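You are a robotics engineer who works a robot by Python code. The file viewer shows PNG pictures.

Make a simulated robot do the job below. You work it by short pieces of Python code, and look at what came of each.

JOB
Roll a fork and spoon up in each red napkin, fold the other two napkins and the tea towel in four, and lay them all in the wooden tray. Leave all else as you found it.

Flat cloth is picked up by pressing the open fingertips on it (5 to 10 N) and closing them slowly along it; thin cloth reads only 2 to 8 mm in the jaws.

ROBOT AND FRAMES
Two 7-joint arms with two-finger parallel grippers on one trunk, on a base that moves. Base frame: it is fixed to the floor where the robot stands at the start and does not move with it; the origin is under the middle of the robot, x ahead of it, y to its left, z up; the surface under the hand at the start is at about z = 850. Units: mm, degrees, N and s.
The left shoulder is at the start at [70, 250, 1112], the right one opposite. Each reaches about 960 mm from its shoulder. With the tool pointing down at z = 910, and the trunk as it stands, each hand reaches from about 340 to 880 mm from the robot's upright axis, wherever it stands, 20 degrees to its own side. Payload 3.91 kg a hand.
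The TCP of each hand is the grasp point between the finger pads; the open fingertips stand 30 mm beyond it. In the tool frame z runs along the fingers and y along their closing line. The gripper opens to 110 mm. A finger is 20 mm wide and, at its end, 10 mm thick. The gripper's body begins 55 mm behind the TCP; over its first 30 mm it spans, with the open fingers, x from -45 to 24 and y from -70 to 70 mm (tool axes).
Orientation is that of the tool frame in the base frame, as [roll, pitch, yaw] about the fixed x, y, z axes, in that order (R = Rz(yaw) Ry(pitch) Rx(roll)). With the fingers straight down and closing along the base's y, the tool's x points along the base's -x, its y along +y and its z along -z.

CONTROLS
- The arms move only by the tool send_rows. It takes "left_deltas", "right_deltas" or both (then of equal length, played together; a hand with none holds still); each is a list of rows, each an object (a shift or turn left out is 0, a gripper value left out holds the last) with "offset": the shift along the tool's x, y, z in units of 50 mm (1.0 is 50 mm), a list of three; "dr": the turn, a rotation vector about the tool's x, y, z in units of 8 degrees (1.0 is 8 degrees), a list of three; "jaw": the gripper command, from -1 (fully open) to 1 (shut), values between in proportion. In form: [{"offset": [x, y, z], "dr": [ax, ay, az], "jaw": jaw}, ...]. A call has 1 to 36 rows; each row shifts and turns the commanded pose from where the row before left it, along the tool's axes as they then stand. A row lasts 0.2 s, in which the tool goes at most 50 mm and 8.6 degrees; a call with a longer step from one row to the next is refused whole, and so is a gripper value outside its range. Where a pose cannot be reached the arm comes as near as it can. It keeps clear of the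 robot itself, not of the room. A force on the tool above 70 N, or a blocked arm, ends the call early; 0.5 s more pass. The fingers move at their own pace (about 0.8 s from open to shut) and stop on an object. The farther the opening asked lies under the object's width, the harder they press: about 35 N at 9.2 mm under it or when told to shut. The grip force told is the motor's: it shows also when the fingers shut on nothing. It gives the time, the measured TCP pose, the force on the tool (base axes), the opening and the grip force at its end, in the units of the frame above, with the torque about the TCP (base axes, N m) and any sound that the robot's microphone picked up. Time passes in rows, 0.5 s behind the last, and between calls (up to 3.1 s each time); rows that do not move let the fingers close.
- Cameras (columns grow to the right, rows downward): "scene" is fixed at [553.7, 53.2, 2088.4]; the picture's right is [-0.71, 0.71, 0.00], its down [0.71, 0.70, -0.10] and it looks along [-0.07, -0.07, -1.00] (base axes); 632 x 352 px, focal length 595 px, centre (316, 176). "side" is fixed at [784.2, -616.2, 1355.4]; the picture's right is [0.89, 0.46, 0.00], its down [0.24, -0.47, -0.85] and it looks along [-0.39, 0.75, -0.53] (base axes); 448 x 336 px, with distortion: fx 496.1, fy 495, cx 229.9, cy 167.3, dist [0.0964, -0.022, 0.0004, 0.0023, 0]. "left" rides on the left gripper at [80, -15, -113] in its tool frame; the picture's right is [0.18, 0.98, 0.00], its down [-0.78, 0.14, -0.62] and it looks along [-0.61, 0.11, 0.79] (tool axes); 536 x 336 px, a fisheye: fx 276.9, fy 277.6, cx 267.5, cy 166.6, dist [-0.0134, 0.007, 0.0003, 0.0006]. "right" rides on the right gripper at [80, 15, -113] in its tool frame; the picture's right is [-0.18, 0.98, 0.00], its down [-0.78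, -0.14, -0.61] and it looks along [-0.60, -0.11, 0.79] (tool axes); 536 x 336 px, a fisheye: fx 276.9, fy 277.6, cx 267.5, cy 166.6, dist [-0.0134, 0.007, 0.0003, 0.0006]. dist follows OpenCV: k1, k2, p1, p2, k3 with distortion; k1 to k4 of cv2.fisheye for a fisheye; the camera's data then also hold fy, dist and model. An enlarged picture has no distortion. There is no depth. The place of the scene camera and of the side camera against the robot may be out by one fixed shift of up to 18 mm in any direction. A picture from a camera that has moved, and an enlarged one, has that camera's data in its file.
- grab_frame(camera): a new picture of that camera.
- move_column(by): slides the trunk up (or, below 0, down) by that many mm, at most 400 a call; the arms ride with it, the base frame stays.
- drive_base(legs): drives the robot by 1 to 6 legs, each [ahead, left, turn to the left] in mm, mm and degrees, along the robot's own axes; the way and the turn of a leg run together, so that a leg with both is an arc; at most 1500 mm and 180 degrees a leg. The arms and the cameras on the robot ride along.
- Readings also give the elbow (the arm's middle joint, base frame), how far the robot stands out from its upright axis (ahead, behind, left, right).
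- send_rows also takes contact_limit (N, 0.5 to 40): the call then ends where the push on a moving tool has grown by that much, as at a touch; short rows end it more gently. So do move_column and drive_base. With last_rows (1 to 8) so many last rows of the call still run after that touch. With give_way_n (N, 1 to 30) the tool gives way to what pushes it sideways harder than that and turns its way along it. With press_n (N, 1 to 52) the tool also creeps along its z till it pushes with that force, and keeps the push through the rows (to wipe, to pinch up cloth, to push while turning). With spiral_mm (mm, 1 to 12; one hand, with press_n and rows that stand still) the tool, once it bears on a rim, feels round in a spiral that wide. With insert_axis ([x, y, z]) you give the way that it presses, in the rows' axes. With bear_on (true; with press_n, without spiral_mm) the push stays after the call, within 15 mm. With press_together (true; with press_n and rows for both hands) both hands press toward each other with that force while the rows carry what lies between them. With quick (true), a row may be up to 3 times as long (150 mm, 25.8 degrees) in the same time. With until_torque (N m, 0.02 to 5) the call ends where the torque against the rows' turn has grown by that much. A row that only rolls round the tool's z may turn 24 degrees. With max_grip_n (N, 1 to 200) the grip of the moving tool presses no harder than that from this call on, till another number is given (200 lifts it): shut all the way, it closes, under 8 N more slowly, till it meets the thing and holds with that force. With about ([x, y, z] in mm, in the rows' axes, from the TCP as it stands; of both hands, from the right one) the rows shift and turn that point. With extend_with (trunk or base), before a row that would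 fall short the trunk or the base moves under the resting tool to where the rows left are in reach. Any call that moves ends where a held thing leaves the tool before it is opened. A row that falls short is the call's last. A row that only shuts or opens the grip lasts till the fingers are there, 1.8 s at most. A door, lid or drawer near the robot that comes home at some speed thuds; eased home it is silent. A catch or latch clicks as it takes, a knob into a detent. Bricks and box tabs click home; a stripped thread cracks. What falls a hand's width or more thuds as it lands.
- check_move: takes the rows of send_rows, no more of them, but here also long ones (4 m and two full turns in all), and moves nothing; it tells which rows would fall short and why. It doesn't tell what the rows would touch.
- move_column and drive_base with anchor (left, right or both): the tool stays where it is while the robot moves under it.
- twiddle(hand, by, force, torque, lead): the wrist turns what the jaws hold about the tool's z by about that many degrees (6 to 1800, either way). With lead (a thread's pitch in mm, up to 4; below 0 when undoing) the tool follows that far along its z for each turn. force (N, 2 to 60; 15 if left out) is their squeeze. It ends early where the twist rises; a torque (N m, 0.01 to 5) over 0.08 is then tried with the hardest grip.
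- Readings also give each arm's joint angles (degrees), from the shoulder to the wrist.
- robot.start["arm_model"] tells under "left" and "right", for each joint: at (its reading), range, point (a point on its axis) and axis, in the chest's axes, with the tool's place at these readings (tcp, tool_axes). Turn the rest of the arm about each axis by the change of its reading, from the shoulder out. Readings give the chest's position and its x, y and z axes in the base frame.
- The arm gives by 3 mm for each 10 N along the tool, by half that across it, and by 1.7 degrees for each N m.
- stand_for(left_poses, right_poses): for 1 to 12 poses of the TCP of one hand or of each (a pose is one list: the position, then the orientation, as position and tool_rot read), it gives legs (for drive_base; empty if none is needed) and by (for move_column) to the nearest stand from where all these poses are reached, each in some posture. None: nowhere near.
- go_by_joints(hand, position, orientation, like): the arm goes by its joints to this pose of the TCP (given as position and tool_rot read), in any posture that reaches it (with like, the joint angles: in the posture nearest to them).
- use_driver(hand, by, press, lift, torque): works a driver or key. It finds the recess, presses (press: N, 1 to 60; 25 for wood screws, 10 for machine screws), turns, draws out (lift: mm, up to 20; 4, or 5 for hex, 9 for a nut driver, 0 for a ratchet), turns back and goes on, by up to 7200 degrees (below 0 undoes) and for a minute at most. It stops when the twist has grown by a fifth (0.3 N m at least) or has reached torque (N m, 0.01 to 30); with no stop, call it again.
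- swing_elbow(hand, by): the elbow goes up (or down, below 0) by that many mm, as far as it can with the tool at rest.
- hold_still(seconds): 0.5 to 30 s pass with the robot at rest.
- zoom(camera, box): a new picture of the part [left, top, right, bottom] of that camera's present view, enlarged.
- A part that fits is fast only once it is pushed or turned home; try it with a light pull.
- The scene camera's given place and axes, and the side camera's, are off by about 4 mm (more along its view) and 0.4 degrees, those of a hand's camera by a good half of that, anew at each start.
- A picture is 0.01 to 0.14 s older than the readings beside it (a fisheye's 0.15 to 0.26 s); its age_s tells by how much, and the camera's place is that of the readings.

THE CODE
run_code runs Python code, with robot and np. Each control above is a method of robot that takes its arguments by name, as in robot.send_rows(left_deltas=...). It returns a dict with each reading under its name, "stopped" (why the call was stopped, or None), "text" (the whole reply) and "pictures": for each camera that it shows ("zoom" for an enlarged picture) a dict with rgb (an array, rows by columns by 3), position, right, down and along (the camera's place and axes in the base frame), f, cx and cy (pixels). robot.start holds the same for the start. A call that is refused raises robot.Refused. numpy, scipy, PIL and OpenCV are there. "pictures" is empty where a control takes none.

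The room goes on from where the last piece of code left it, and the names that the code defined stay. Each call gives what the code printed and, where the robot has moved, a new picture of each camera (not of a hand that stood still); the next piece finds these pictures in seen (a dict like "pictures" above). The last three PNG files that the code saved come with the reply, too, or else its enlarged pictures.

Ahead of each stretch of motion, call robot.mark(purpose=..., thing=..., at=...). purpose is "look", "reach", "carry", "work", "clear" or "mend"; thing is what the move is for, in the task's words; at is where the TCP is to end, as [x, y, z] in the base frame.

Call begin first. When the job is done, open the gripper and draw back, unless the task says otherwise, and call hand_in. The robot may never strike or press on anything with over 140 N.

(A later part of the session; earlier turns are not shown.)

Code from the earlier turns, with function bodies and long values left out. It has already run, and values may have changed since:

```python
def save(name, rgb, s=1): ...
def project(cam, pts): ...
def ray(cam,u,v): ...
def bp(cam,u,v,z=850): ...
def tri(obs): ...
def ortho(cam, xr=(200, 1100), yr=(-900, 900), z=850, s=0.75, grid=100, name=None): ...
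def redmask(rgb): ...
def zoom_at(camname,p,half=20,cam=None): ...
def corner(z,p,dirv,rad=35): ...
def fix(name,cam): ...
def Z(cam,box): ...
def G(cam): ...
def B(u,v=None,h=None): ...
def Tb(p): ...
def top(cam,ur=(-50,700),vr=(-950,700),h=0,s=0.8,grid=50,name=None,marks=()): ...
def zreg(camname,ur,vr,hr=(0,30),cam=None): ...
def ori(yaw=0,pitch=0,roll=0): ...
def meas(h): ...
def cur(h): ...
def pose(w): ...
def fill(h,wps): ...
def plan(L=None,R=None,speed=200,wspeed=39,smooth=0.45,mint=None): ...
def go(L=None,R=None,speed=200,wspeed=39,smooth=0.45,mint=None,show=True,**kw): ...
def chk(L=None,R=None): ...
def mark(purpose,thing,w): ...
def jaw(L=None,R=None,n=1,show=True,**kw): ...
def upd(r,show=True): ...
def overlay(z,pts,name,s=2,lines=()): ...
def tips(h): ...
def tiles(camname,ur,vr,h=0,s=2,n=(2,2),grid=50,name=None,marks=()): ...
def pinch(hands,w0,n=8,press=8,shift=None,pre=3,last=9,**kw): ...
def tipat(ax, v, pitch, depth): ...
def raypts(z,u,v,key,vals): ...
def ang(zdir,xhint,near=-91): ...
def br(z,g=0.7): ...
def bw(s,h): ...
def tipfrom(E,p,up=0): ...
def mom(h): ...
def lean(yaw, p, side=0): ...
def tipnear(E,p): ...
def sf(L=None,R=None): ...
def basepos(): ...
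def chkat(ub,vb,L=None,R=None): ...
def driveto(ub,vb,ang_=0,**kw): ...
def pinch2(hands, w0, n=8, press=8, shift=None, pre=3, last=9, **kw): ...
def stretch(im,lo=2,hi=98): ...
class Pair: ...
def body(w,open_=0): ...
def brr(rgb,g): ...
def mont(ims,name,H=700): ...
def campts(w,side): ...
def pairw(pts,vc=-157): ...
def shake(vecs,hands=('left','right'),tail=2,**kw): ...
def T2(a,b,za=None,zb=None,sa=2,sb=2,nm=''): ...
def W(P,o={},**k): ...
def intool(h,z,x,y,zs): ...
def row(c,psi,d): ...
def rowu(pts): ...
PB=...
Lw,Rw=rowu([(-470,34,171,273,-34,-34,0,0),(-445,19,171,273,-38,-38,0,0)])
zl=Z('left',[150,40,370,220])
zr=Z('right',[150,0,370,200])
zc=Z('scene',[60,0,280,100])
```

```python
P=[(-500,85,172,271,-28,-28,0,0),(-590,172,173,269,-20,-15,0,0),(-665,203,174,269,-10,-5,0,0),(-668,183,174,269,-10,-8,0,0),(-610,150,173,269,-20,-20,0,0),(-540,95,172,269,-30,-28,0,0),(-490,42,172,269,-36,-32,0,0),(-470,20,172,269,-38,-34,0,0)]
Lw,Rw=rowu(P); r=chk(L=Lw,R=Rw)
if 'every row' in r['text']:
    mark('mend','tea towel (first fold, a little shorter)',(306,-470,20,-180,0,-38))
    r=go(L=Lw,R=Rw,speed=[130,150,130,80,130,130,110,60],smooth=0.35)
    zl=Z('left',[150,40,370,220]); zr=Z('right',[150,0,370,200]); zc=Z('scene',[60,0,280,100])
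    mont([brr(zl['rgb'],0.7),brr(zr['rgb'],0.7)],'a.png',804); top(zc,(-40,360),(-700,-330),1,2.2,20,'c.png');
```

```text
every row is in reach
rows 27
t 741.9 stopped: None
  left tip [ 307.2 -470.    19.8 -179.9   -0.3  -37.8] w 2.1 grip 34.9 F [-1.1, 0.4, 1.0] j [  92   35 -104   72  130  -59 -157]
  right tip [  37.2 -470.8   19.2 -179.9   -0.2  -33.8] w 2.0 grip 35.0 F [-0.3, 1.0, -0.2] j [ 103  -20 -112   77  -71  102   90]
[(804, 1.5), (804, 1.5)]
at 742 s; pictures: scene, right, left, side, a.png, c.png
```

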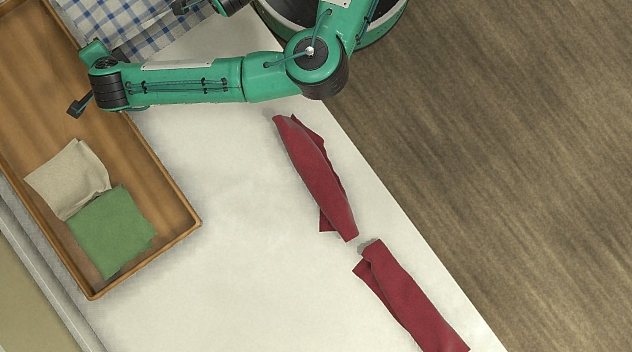

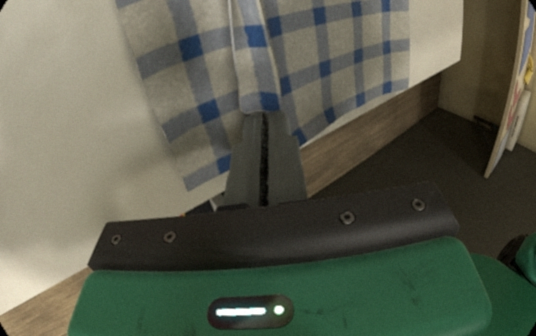

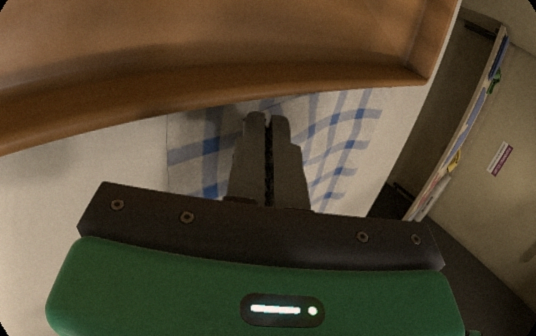

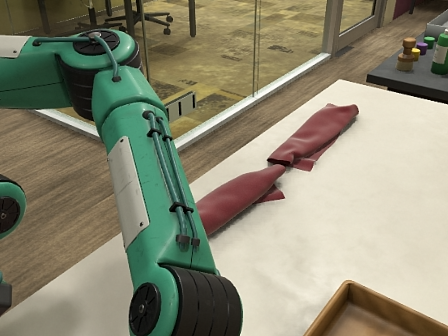

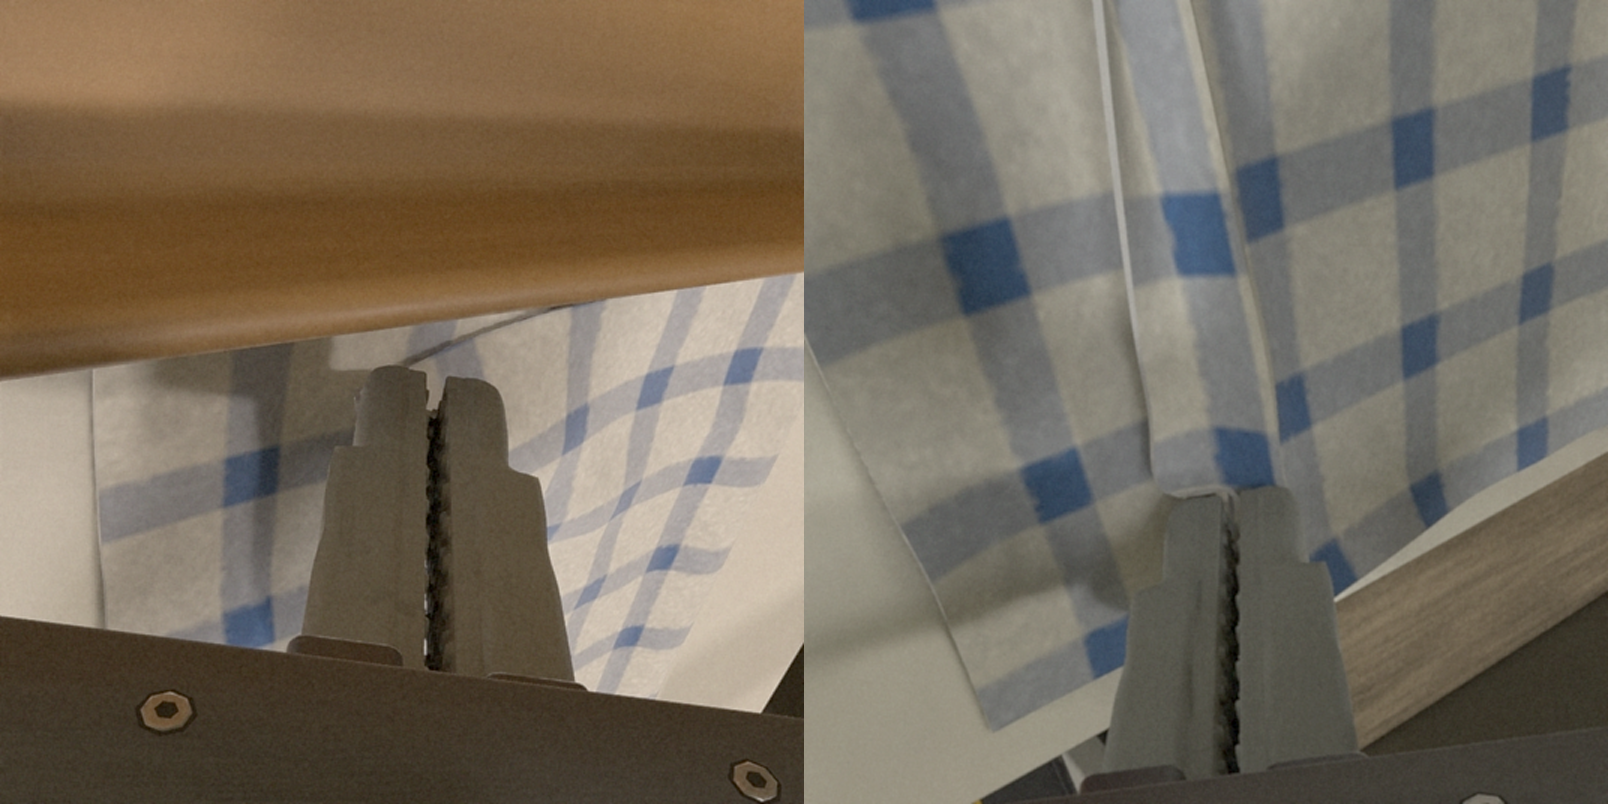

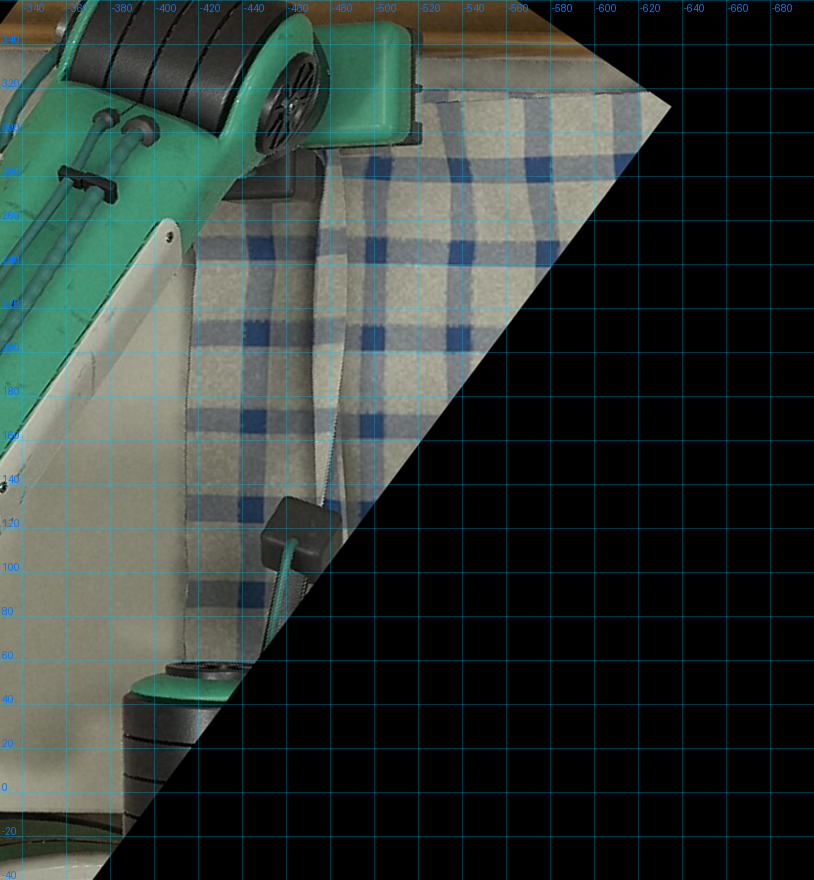

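```python
r=go(L=[dict(u=308,v=-458,h=16)],R=[dict(u=34,v=-459,h=15)],speed=40,smooth=0.25,show=False)
mark('clear','tea towel',(300,-400,130,-180,0,-15))
r=jaw(L=14,R=14,n=2,show=False)
Lw=[dict(v=-428,h=16,roll=-36),dict(v=-412,h=40,roll=-32),dict(u=285,v=-380,h=150,roll=-15,yaw=-160)]
Rw=[dict(v=-429,h=15,roll=-32),dict(v=-413,h=40,roll=-26),dict(u=45,v=-470,h=160,roll=0)]
r=go(L=Lw,R=Rw,speed=[45,70,160],smooth=0.3)
zl=G('left'); zr=G('right')
tiles('left',(-20,340),(-680,-380),3,2.6,(2,2),20,'a.png'); top(Z('scene',[60,0,280,100]),(-20,340),(-680,-380),3,2.6,20,'c.png'); tiles('right',(-20,340),(-680,-380),3,2.6,(2,2),20,'b.png');
```

```text
rows 12
t 747.2 stopped: None
  left tip [ 283.9 -379.4  150.  -160.    -0.5  -14.9] w 14.2 grip 0.0 F [-0.8, 0.3, 0.6] j [ 115   37 -116   77  123  -76 -127]
  right tip [  44.2 -470.2  159.7 -179.9   -0.2   -0.2] w 14.0 grip 0.1 F [-0.9, 0.0, 0.2] j [104   1 -86  94 -76  94  94]
at 747 s; pictures: scene, right, left, side, a.png, c.png, b.png
```

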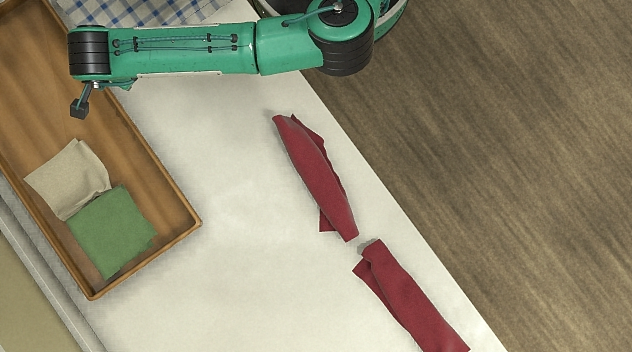

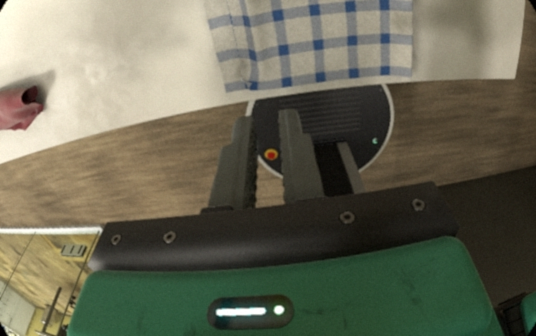

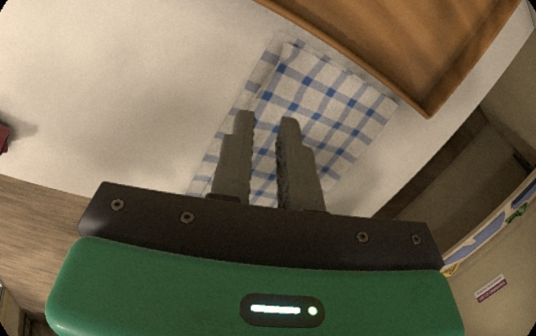

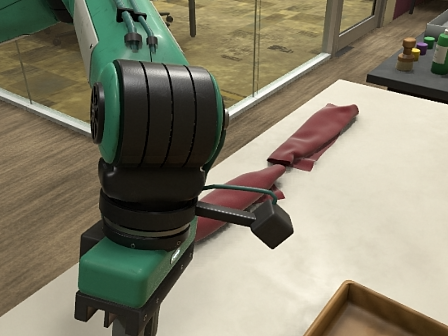

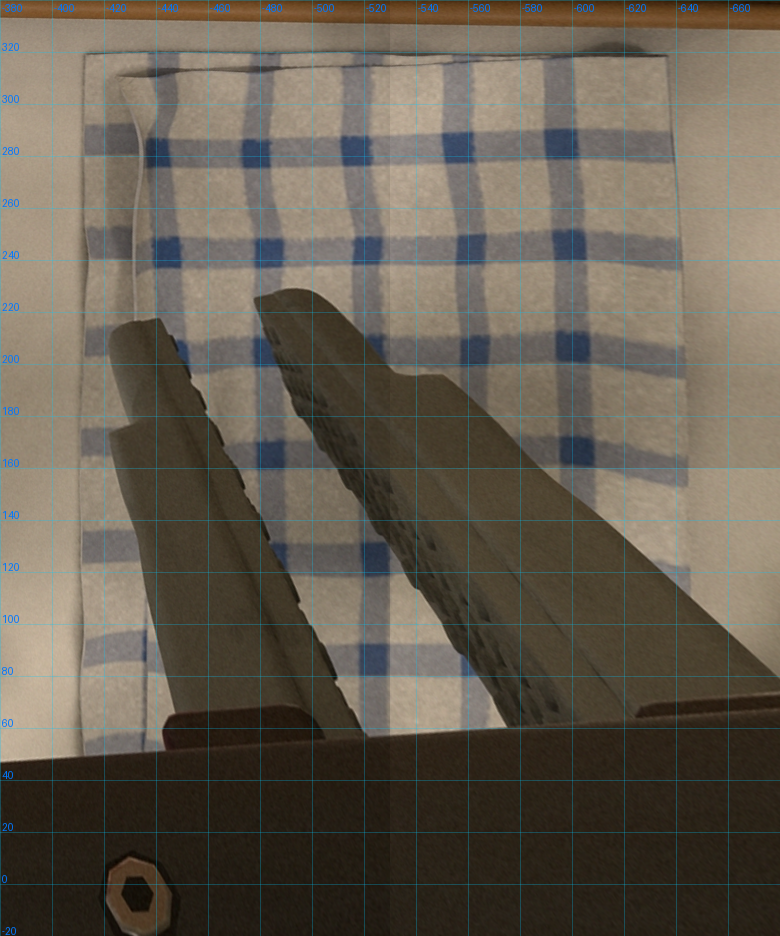

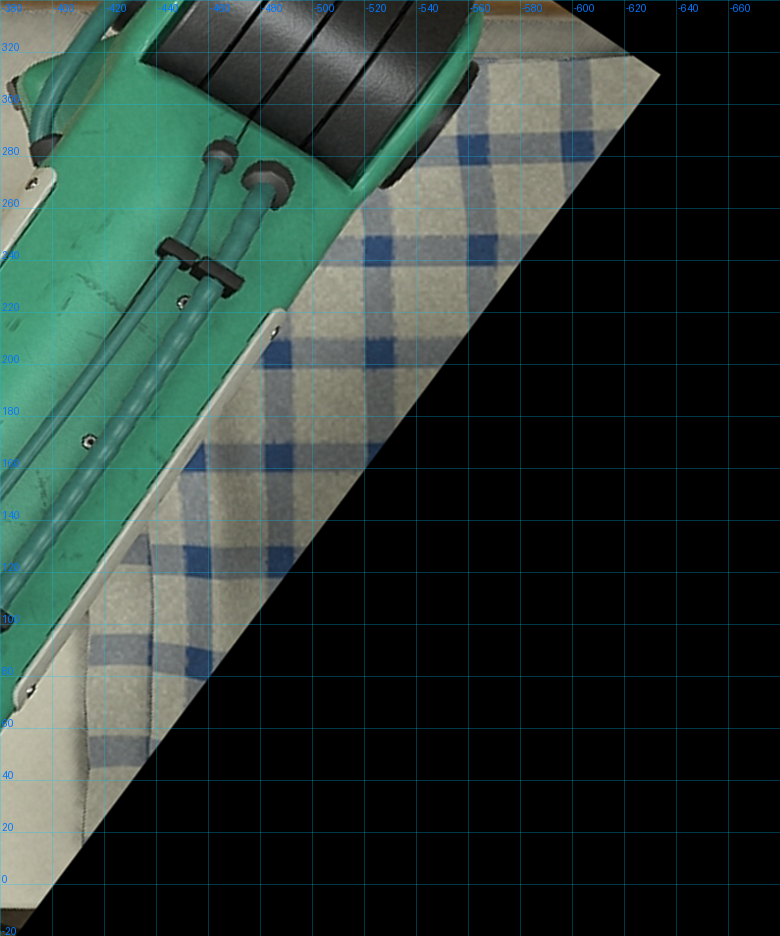

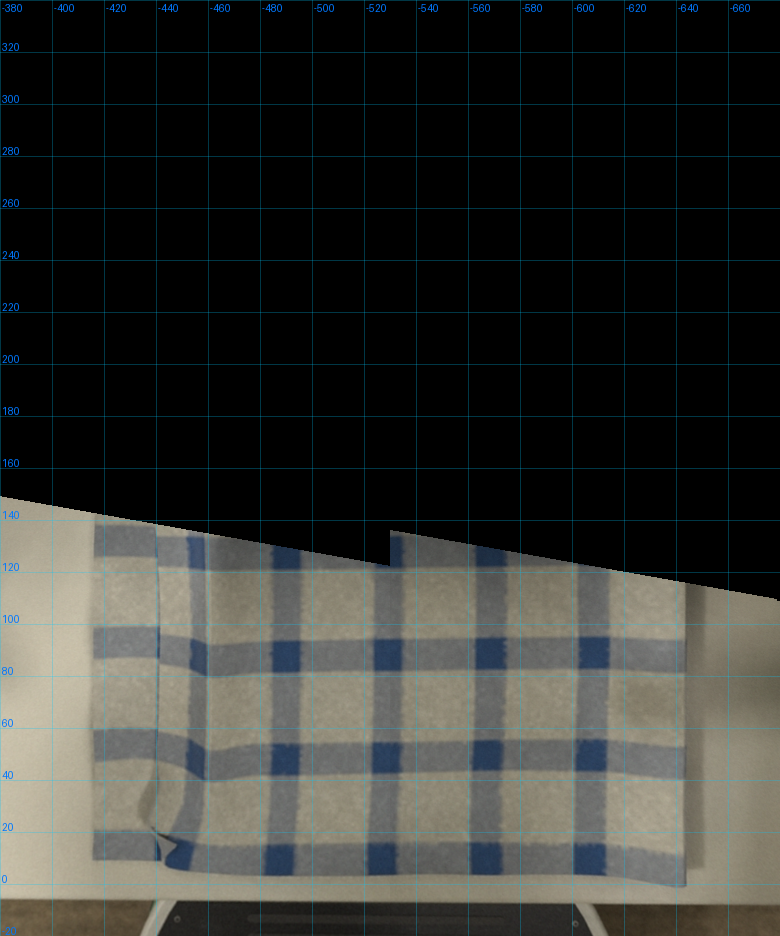

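```python
mark('reach','tea towel (middle of both ends)',(163,-434,0,-90,0,0))
r=driveto(-298,-530,0)
Lw=[dict(u=280,v=-370,h=135,yaw=-125,roll=-8,w=35),dict(u=163,v=-430,h=60,yaw=-90,pitch=0,roll=0,w=53)]
Rw=[dict(u=150,v=-560,h=140,yaw=-135,w=35),dict(u=161,v=-626,h=60,yaw=-90,pitch=0,roll=0,w=53)]
r=chk(L=Lw,R=Rw)
if 'every row' in r['text']:
    r=go(L=Lw,R=Rw,speed=160)
    tiles('left',(0,330),(-560,-380),3,2.8,(2,1),20,'a.png'); tiles('right',(0,330),(-680,-520),3,2.8,(2,1),20,'b.png')
    zl=Z('left',[170,0,370,170]); zr=Z('right',[170,0,370,170]); mont([brr(zl['rgb'],0.8),brr(zr['rgb'],0.8)],'c.png',804)
```

```text
t 748.9 stopped: None
  left tip [ 396.3 -307.9  149.2 -159.5   -0.5  -14.9] w 14.2 grip 0.0 F [-0.9, 0.8, 0.5] j [ 115   37 -115   77  123  -76 -127]
  right tip [ 156.5 -400.   159.5 -179.5   -0.1    0. ] w 14.0 grip 0.1 F [-1.1, 0.0, 0.6] j [104   1 -86  94 -76  93  94]
base [-299.4 -533.4   -0.3]
every row is in reach
rows 14
t 753.1 stopped: None
  left tip [ 162.3 -430.    59.6  -89.9   -0.1    0. ] w 53.2 grip 0.1 F [-0.9, -0.4, 0.0] j [ 125   27 -126  121  110  -60  -11]
  right tip [ 160.6 -625.4   60.   -90.1   -0.     0.3] w 53.6 grip 0.2 F [-1.0, 0.0, 0.3] j [ 89  34 -85 120 -89  94  -4]
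[(804, 1.5), (804, 1.5)]
at 753 s; pictures: scene, right, left, side, a.png, b.png, c.png
```

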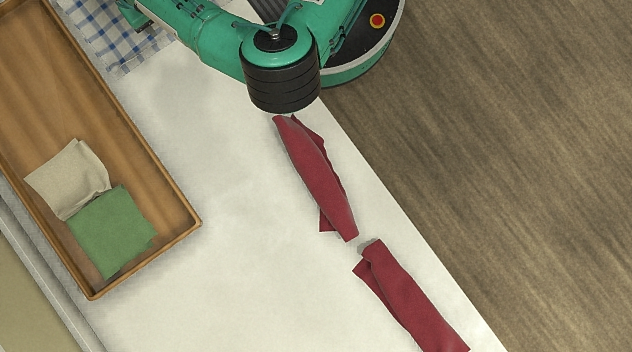

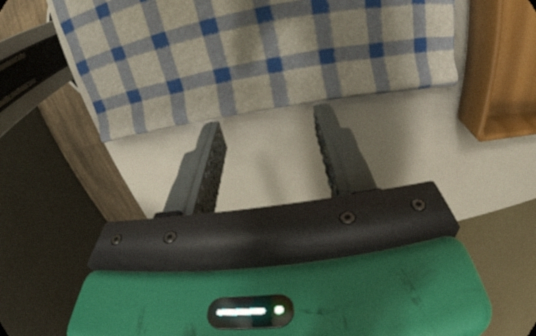

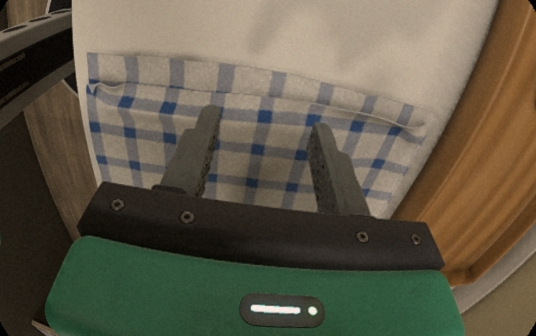

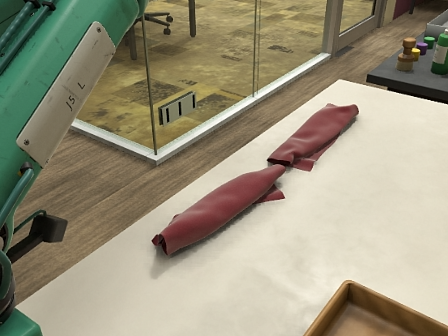

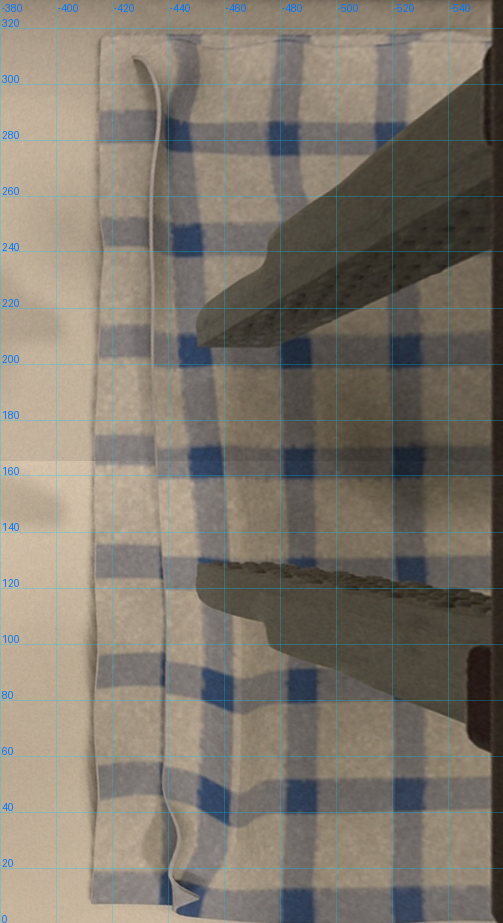

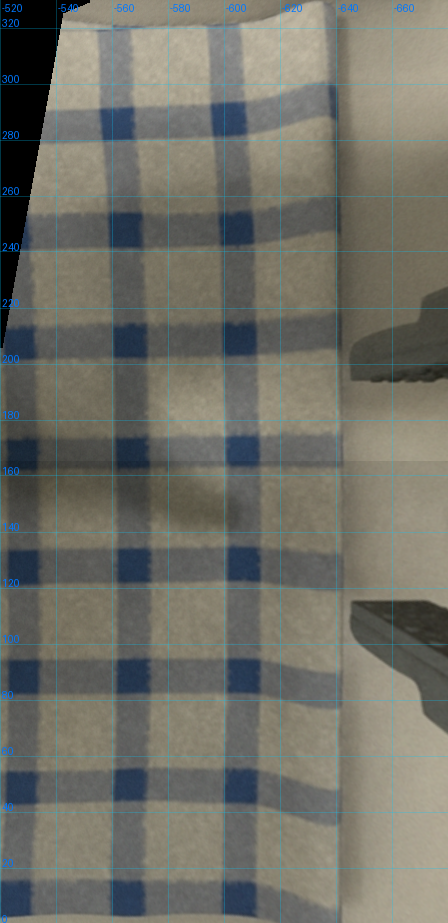

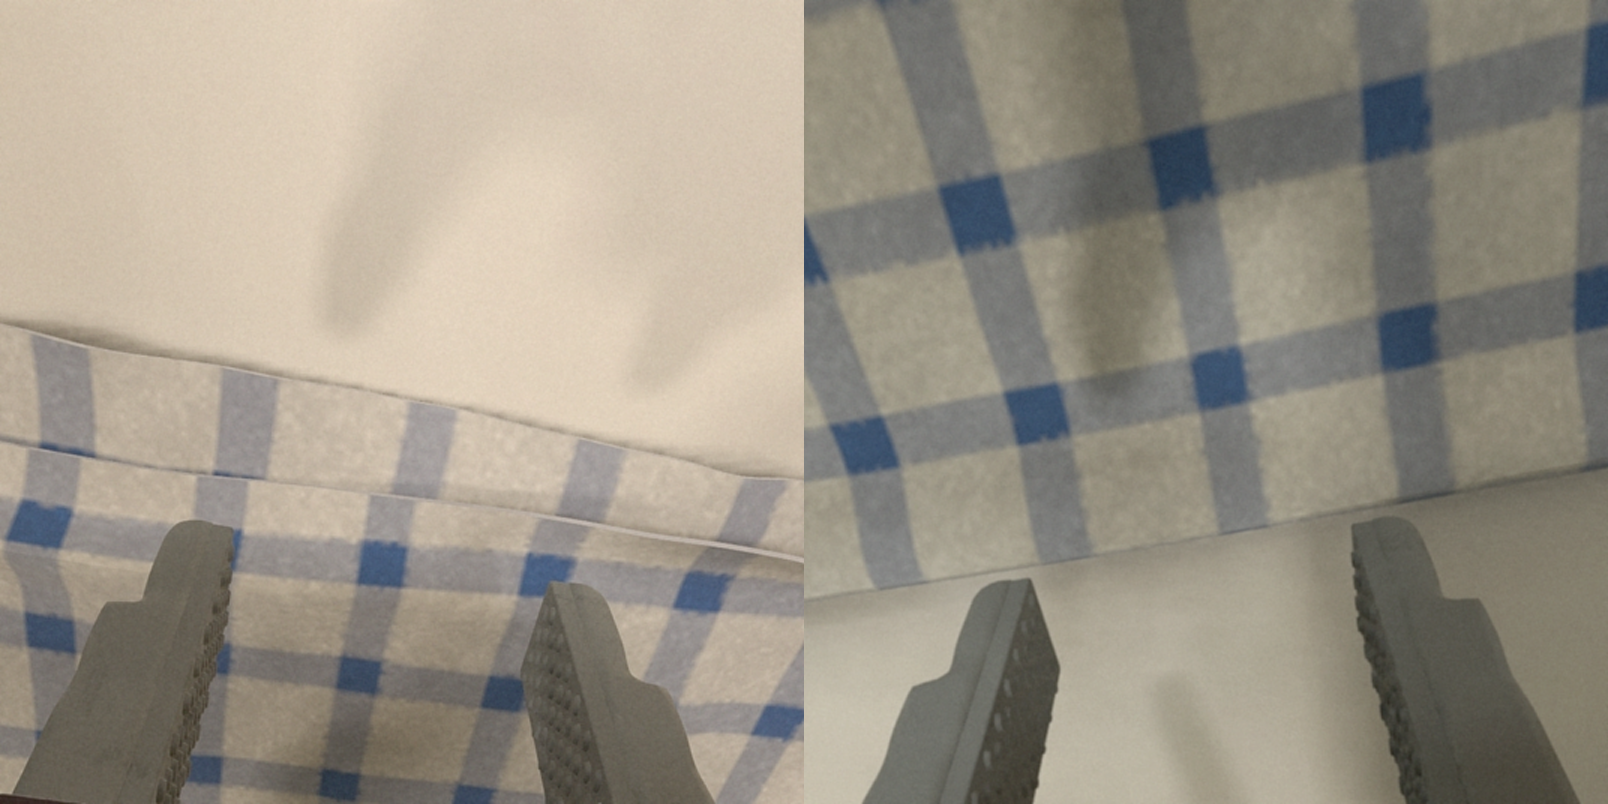

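```python
r=go(L=[dict(u=161.5,v=-432,h=4)],R=[dict(u=162,v=-620,h=4)],speed=70,smooth=0.25,show=False)
r=pinch(['left','right'],53,n=5,press=8,pre=3,last=12,max_grip_n=28)
zl=Z('left',[190,30,350,190]); zr=Z('right',[185,30,345,190]); mont([brr(zl['rgb'],0.7),brr(zr['rgb'],0.7)],'c.png',804)
```

```text
t 760.3 stopped: None
  left tip [ 162.2 -432.9    0.4  -90.1   -0.2   -0.2] w 3.2 grip 34.7 F [-1.2, -0.4, 7.3] j [ 117   26 -127  120  100  -58   -7]
  right tip [ 162.2 -619.8   -0.2  -90.    -0.1   -0.1] w 2.9 grip 29.4 F [0.0, 0.4, 7.1] j [ 85  33 -90 119 -96  89  -4]
[(804, 1.5), (804, 1.5)]
at 760 s; pictures: scene, right, left, side, c.png
```

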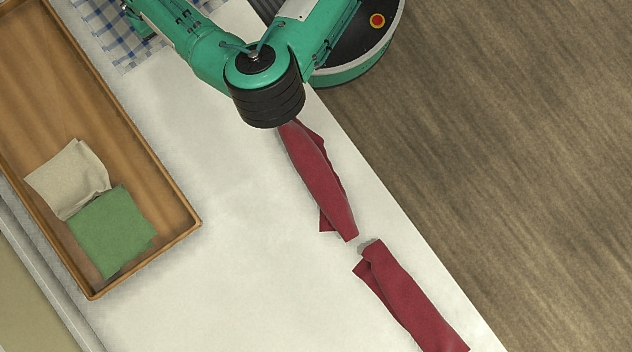

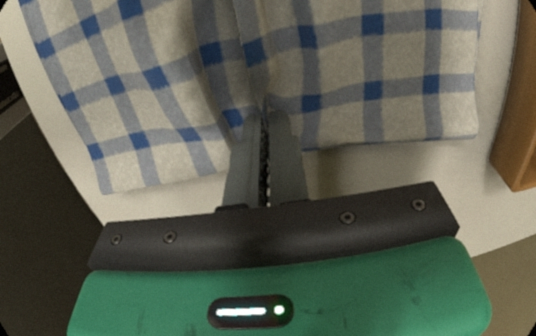

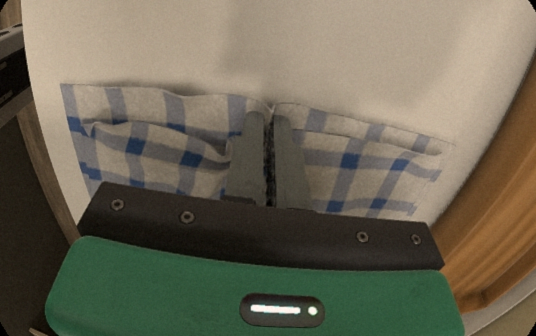

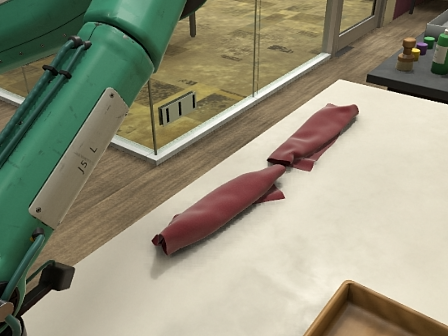

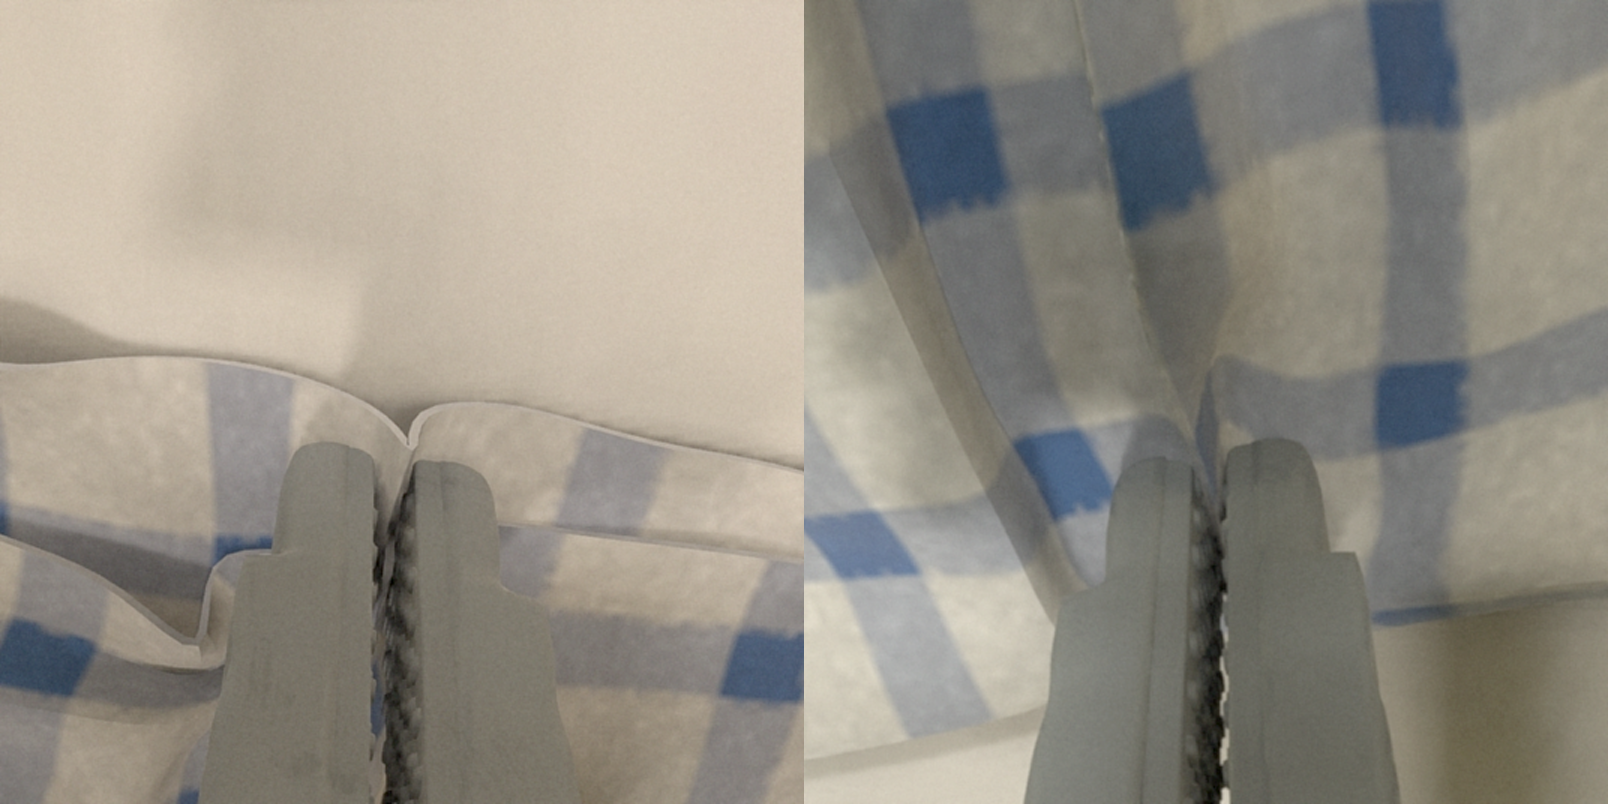

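```python
def rowv(pts,vc=-526):
    L=[];R=[]
    for u,h,p,d in pts:
        L.append(dict(u=u,v=vc+d/2,h=h,yaw=-90,pitch=p,roll=0)); R.append(dict(u=u,v=vc-d/2,h=h,yaw=-90,pitch=p,roll=0))
    return L,R
PA=[(162,40,0,188),(170,170,0,189),(300,215,-10,189),(500,208,-26,189)]
PB=[(598,198,-32,189),(576,158,-36,189),(535,115,-38,189),(488,60,-36,189),(462,27,-30,189)]
Lw,Rw=rowv(PA+PB); r=chk(L=Lw,R=Rw)
if 'every row' in r['text']:
    Lw,Rw=rowv(PA)
    mark('carry','tea towel (second fold, to the tray)',(500,-431,208,-90,-26,0))
    r=go(L=Lw,R=Rw,speed=[70,130,150,150])
    zl=Z('left',[120,0,380,200]); zr=Z('right',[120,0,380,200]); mont([brr(zl['rgb'],0.7),brr(zr['rgb'],0.7)],'c.png',804)
```

```text
every row is in reach
rows 21
t 765.7 stopped: None
  left tip [ 499.4 -430.6  202.9  -90.1  -25.5    0. ] w 3.2 grip 34.5 F [-0.9, -1.0, 0.8] j [ 118   16 -118   68  103  -66  -42]
  right tip [ 500.5 -621.   204.3  -90.   -25.9    0.4] w 2.3 grip 28.0 F [0.1, 1.0, -0.1] j [ 100   18  -84   66 -104   84  -42]
[(804, 1.5), (804, 1.5)]
at 766 s; pictures: scene, right, left, side, c.png
```

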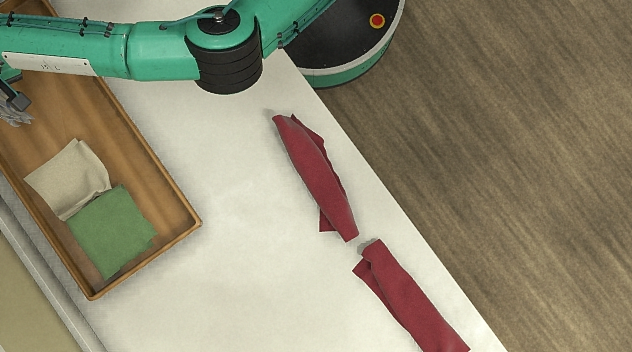

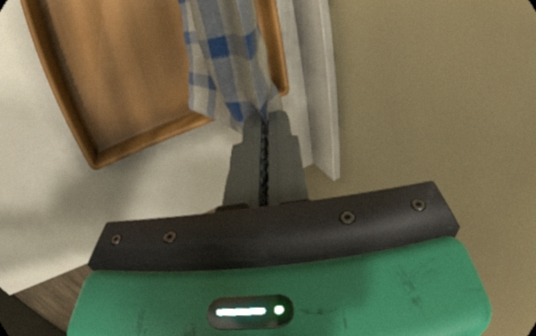

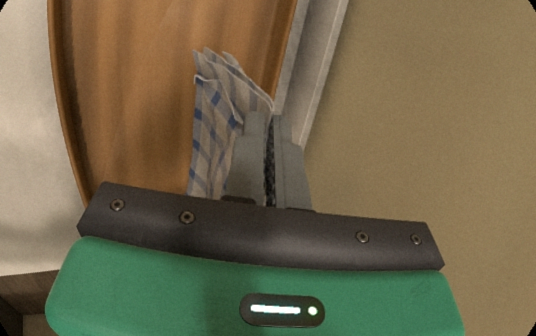

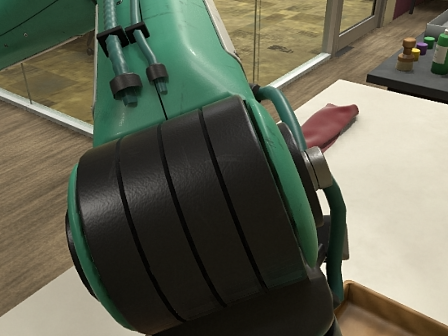

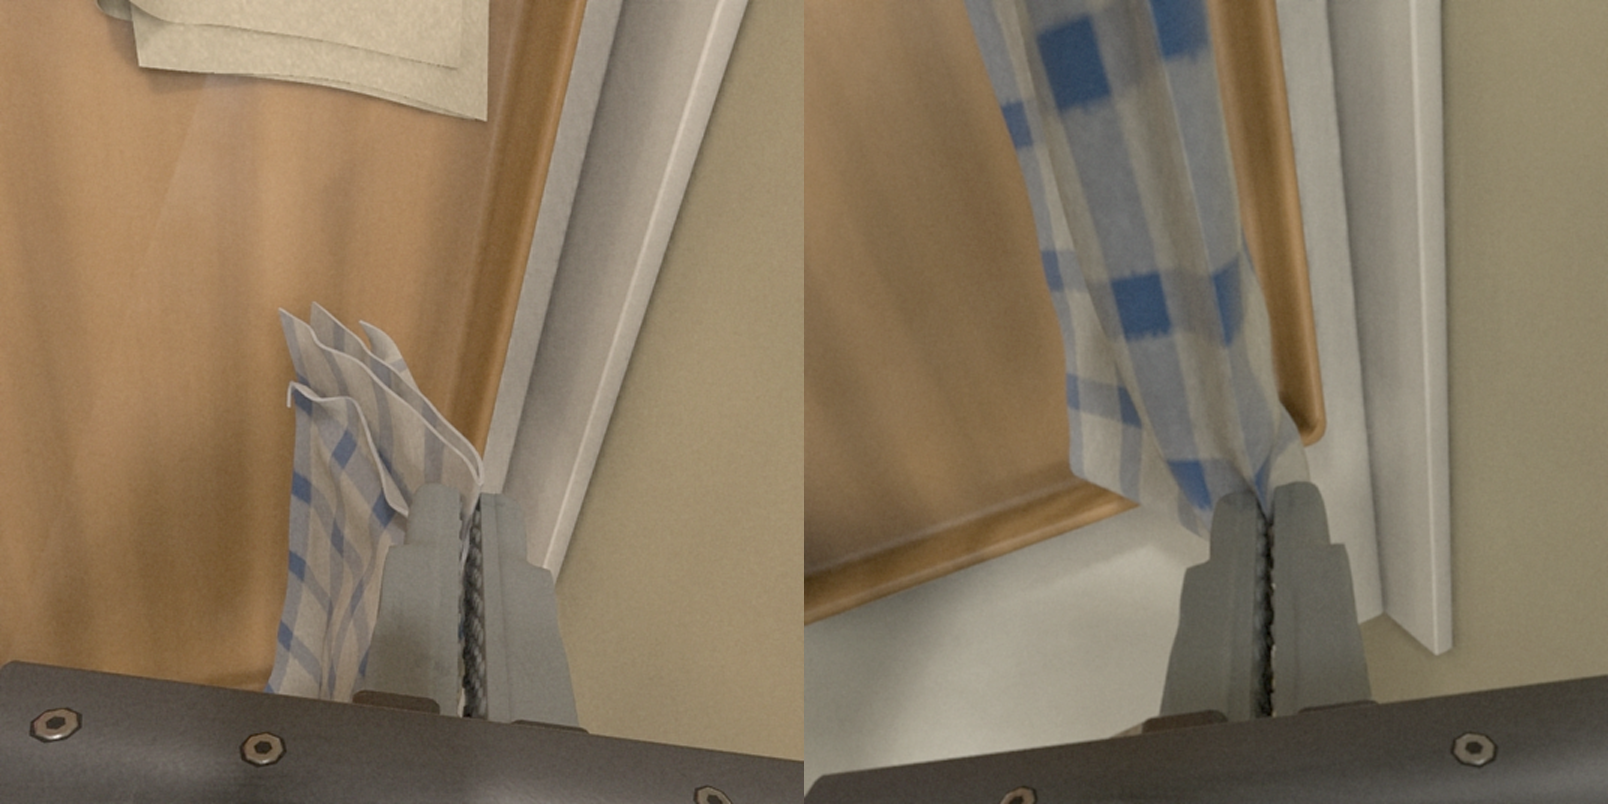

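```python
for x,y in[(280,310),(315,303),(360,321),(290,400)]: print((x,y),raypts(zl,x/1.5,y/1.5,'h',[50,60,70]).round(0).tolist())
print('far floor edge',[raypts(zl,x/1.5,y/1.5,'h',[3])[0].round(0) for x,y in[(495,130),(470,290),(452,400)]])
print('far rim inner',[raypts(zl,x/1.5,y/1.5,'h',[40])[0].round(0) for x,y in[(545,100),(505,280)]])
print('cream',[raypts(zl,x/1.5,y/1.5,'h',[4])[0].round(0) for x,y in[(487,121),(140,67)]])
print('right floor edge',[raypts(zr,(x-804)/1.5,y/1.5,'h',[3])[0].round(0) for x,y in[(830,560),(1050,470)]])
print('towel near-right bottom',raypts(zr,(1072-804)/1.5,470/1.5,'h',[50,60,70]).round(0))
```

```text
(280, 310) [[491.0, -428.0, 50.0], [489.0, -425.0, 60.0], [487.0, -422.0, 70.0]]
(315, 303) [[505.0, -424.0, 50.0], [502.0, -422.0, 60.0], [499.0, -419.0, 70.0]]
(360, 321) [[524.0, -430.0, 50.0], [520.0, -427.0, 60.0], [517.0, -424.0, 70.0]]
(290, 400) [[496.0, -463.0, 50.0], [493.0, -459.0, 60.0], [491.0, -455.0, 70.0]]
far floor edge [array([ 595., -360.,    3.]), array([ 596., -426.,    3.]), array([ 596., -482.,    3.])]
far rim inner [array([ 595., -347.,   40.]), array([ 593., -412.,   40.])]
cream [array([ 590., -358.,    4.]), array([ 453., -363.,    4.])]
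right floor edge [array([ 358., -672.,    3.]), array([ 465., -666.,    3.])]
towel near-right bottom [[ 472. -652.   50.]
 [ 471. -648.   60.]
 [ 470. -644.   70.]]
at 766 s; pictures: none, as the robot has not moved
```

```python
PB=[(566,204,-30,189),(573,176,-31,189),(598,158,-33,189),(575,136,-36,189),(535,103,-38,189),(494,55,-36,189),(472,30,-32,189)]
Lw,Rw=rowv(PB,vc=-517)
mark('carry','tea towel (into the tray)',(472,-422,30,-90,-32,0))
r=go(L=Lw,R=Rw,speed=[110,80,70,70,90,100,70],smooth=0.3)
zl=Z('left',[150,0,450,230]); zr=Z('right',[150,0,450,230]); mont([brr(zl['rgb'],0.7),brr(zr['rgb'],0.7)],'c.png',804)
top(zl,(400,620),(-660,-380),5,3,20,'a.png');
```

```text
rows 20
t 770.7 stopped: None
  left tip [ 473.3 -422.1   30.3  -90.1  -32.1    0.3] w 3.2 grip 35.0 F [-0.7, -1.3, 1.8] j [ 107   21 -123   84   77  -52  -18]
  right tip [ 472.3 -612.3   29.5  -89.8  -32.1   -0.3] w 2.3 grip 28.2 F [0.3, 1.0, 0.2] j [  88   23  -93   82 -121   71  -25]
[(804, 1.5), (804, 1.5)]
at 771 s; pictures: scene, right, left, side, c.png, a.png
```

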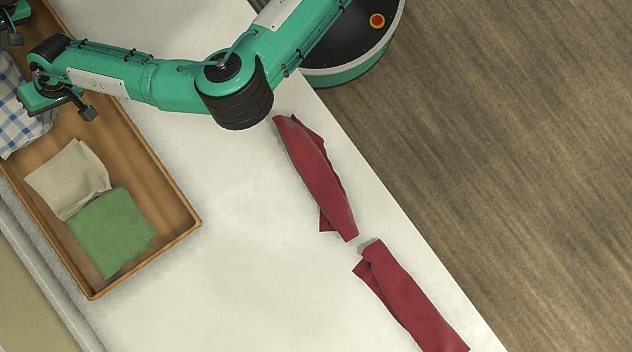

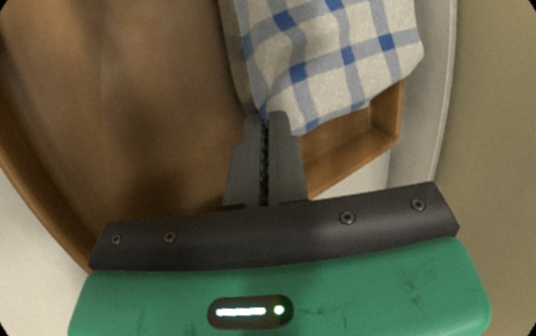

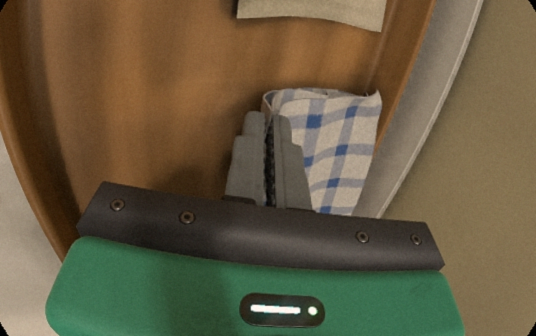

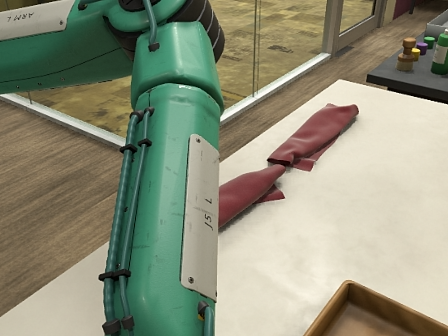

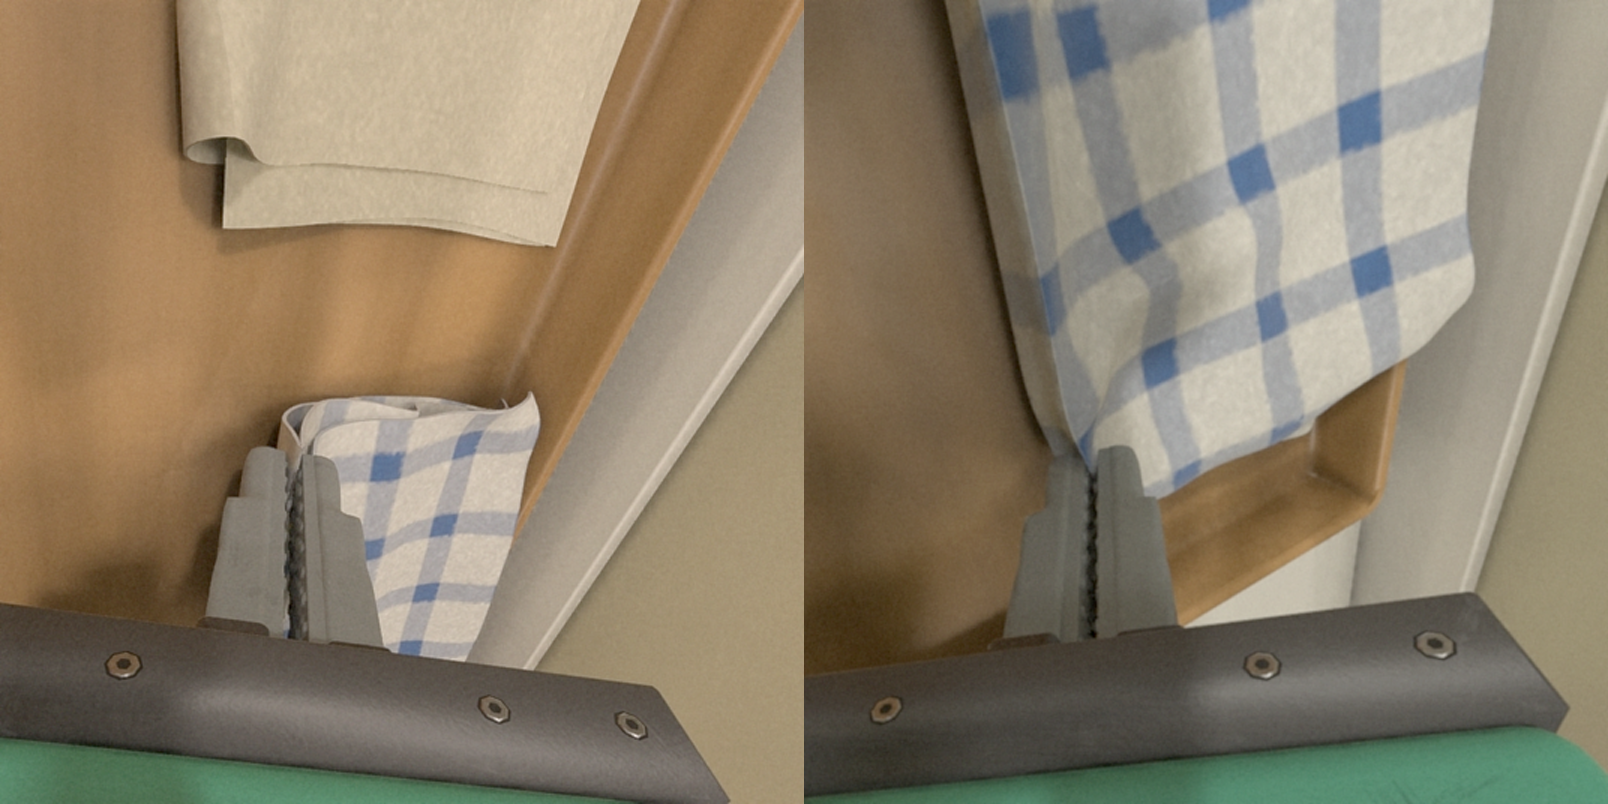

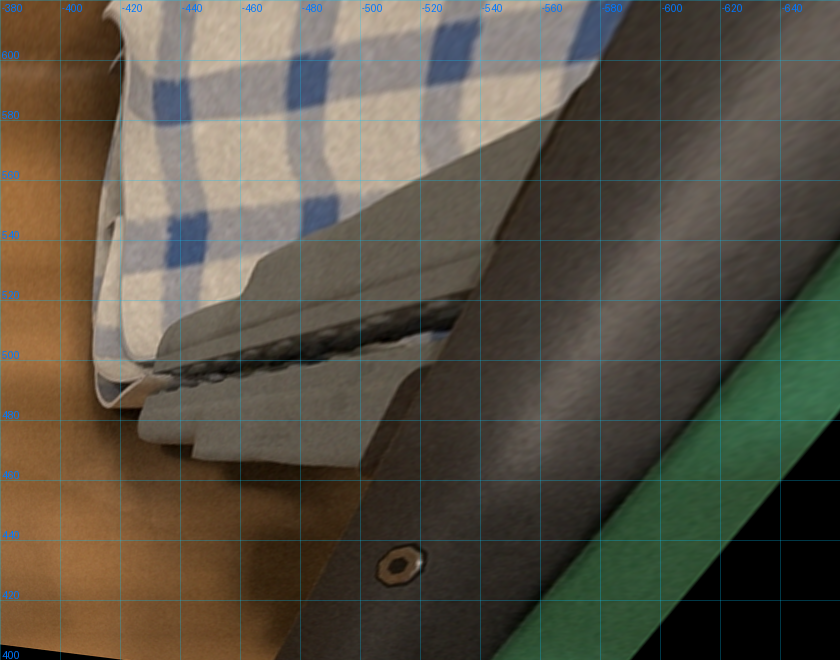

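```python
Lw,Rw=rowv([(444,24,-31,189)],vc=-517)
r=go(L=Lw,R=Rw,speed=50,smooth=0.3)
zl=Z('left',[200,40,450,230]); zr=Z('right',[200,0,450,200]); mont([brr(zl['rgb'],0.7),brr(zr['rgb'],0.7)],'c.png',804)
zc=Z('scene',[0,20,100,190]); top(zc,(400,640),(-560,-340),5,3,20,'a.png');
```

```text
rows 5
t 772.2 stopped: None
  left tip [ 443.6 -422.2   24.2  -89.8  -31.1   -0.1] w 3.2 grip 35.3 F [-0.6, -0.7, 1.6] j [ 108   23 -123   90   75  -53  -14]
  right tip [ 443.1 -611.1   24.1  -90.   -31.     0. ] w 2.3 grip 27.9 F [0.5, 0.4, 0.0] j [  88   24  -93   88 -121   73  -21]
[(804, 1.5), (804, 1.5)]
at 772 s; pictures: scene, right, left, side, c.png, a.png
```

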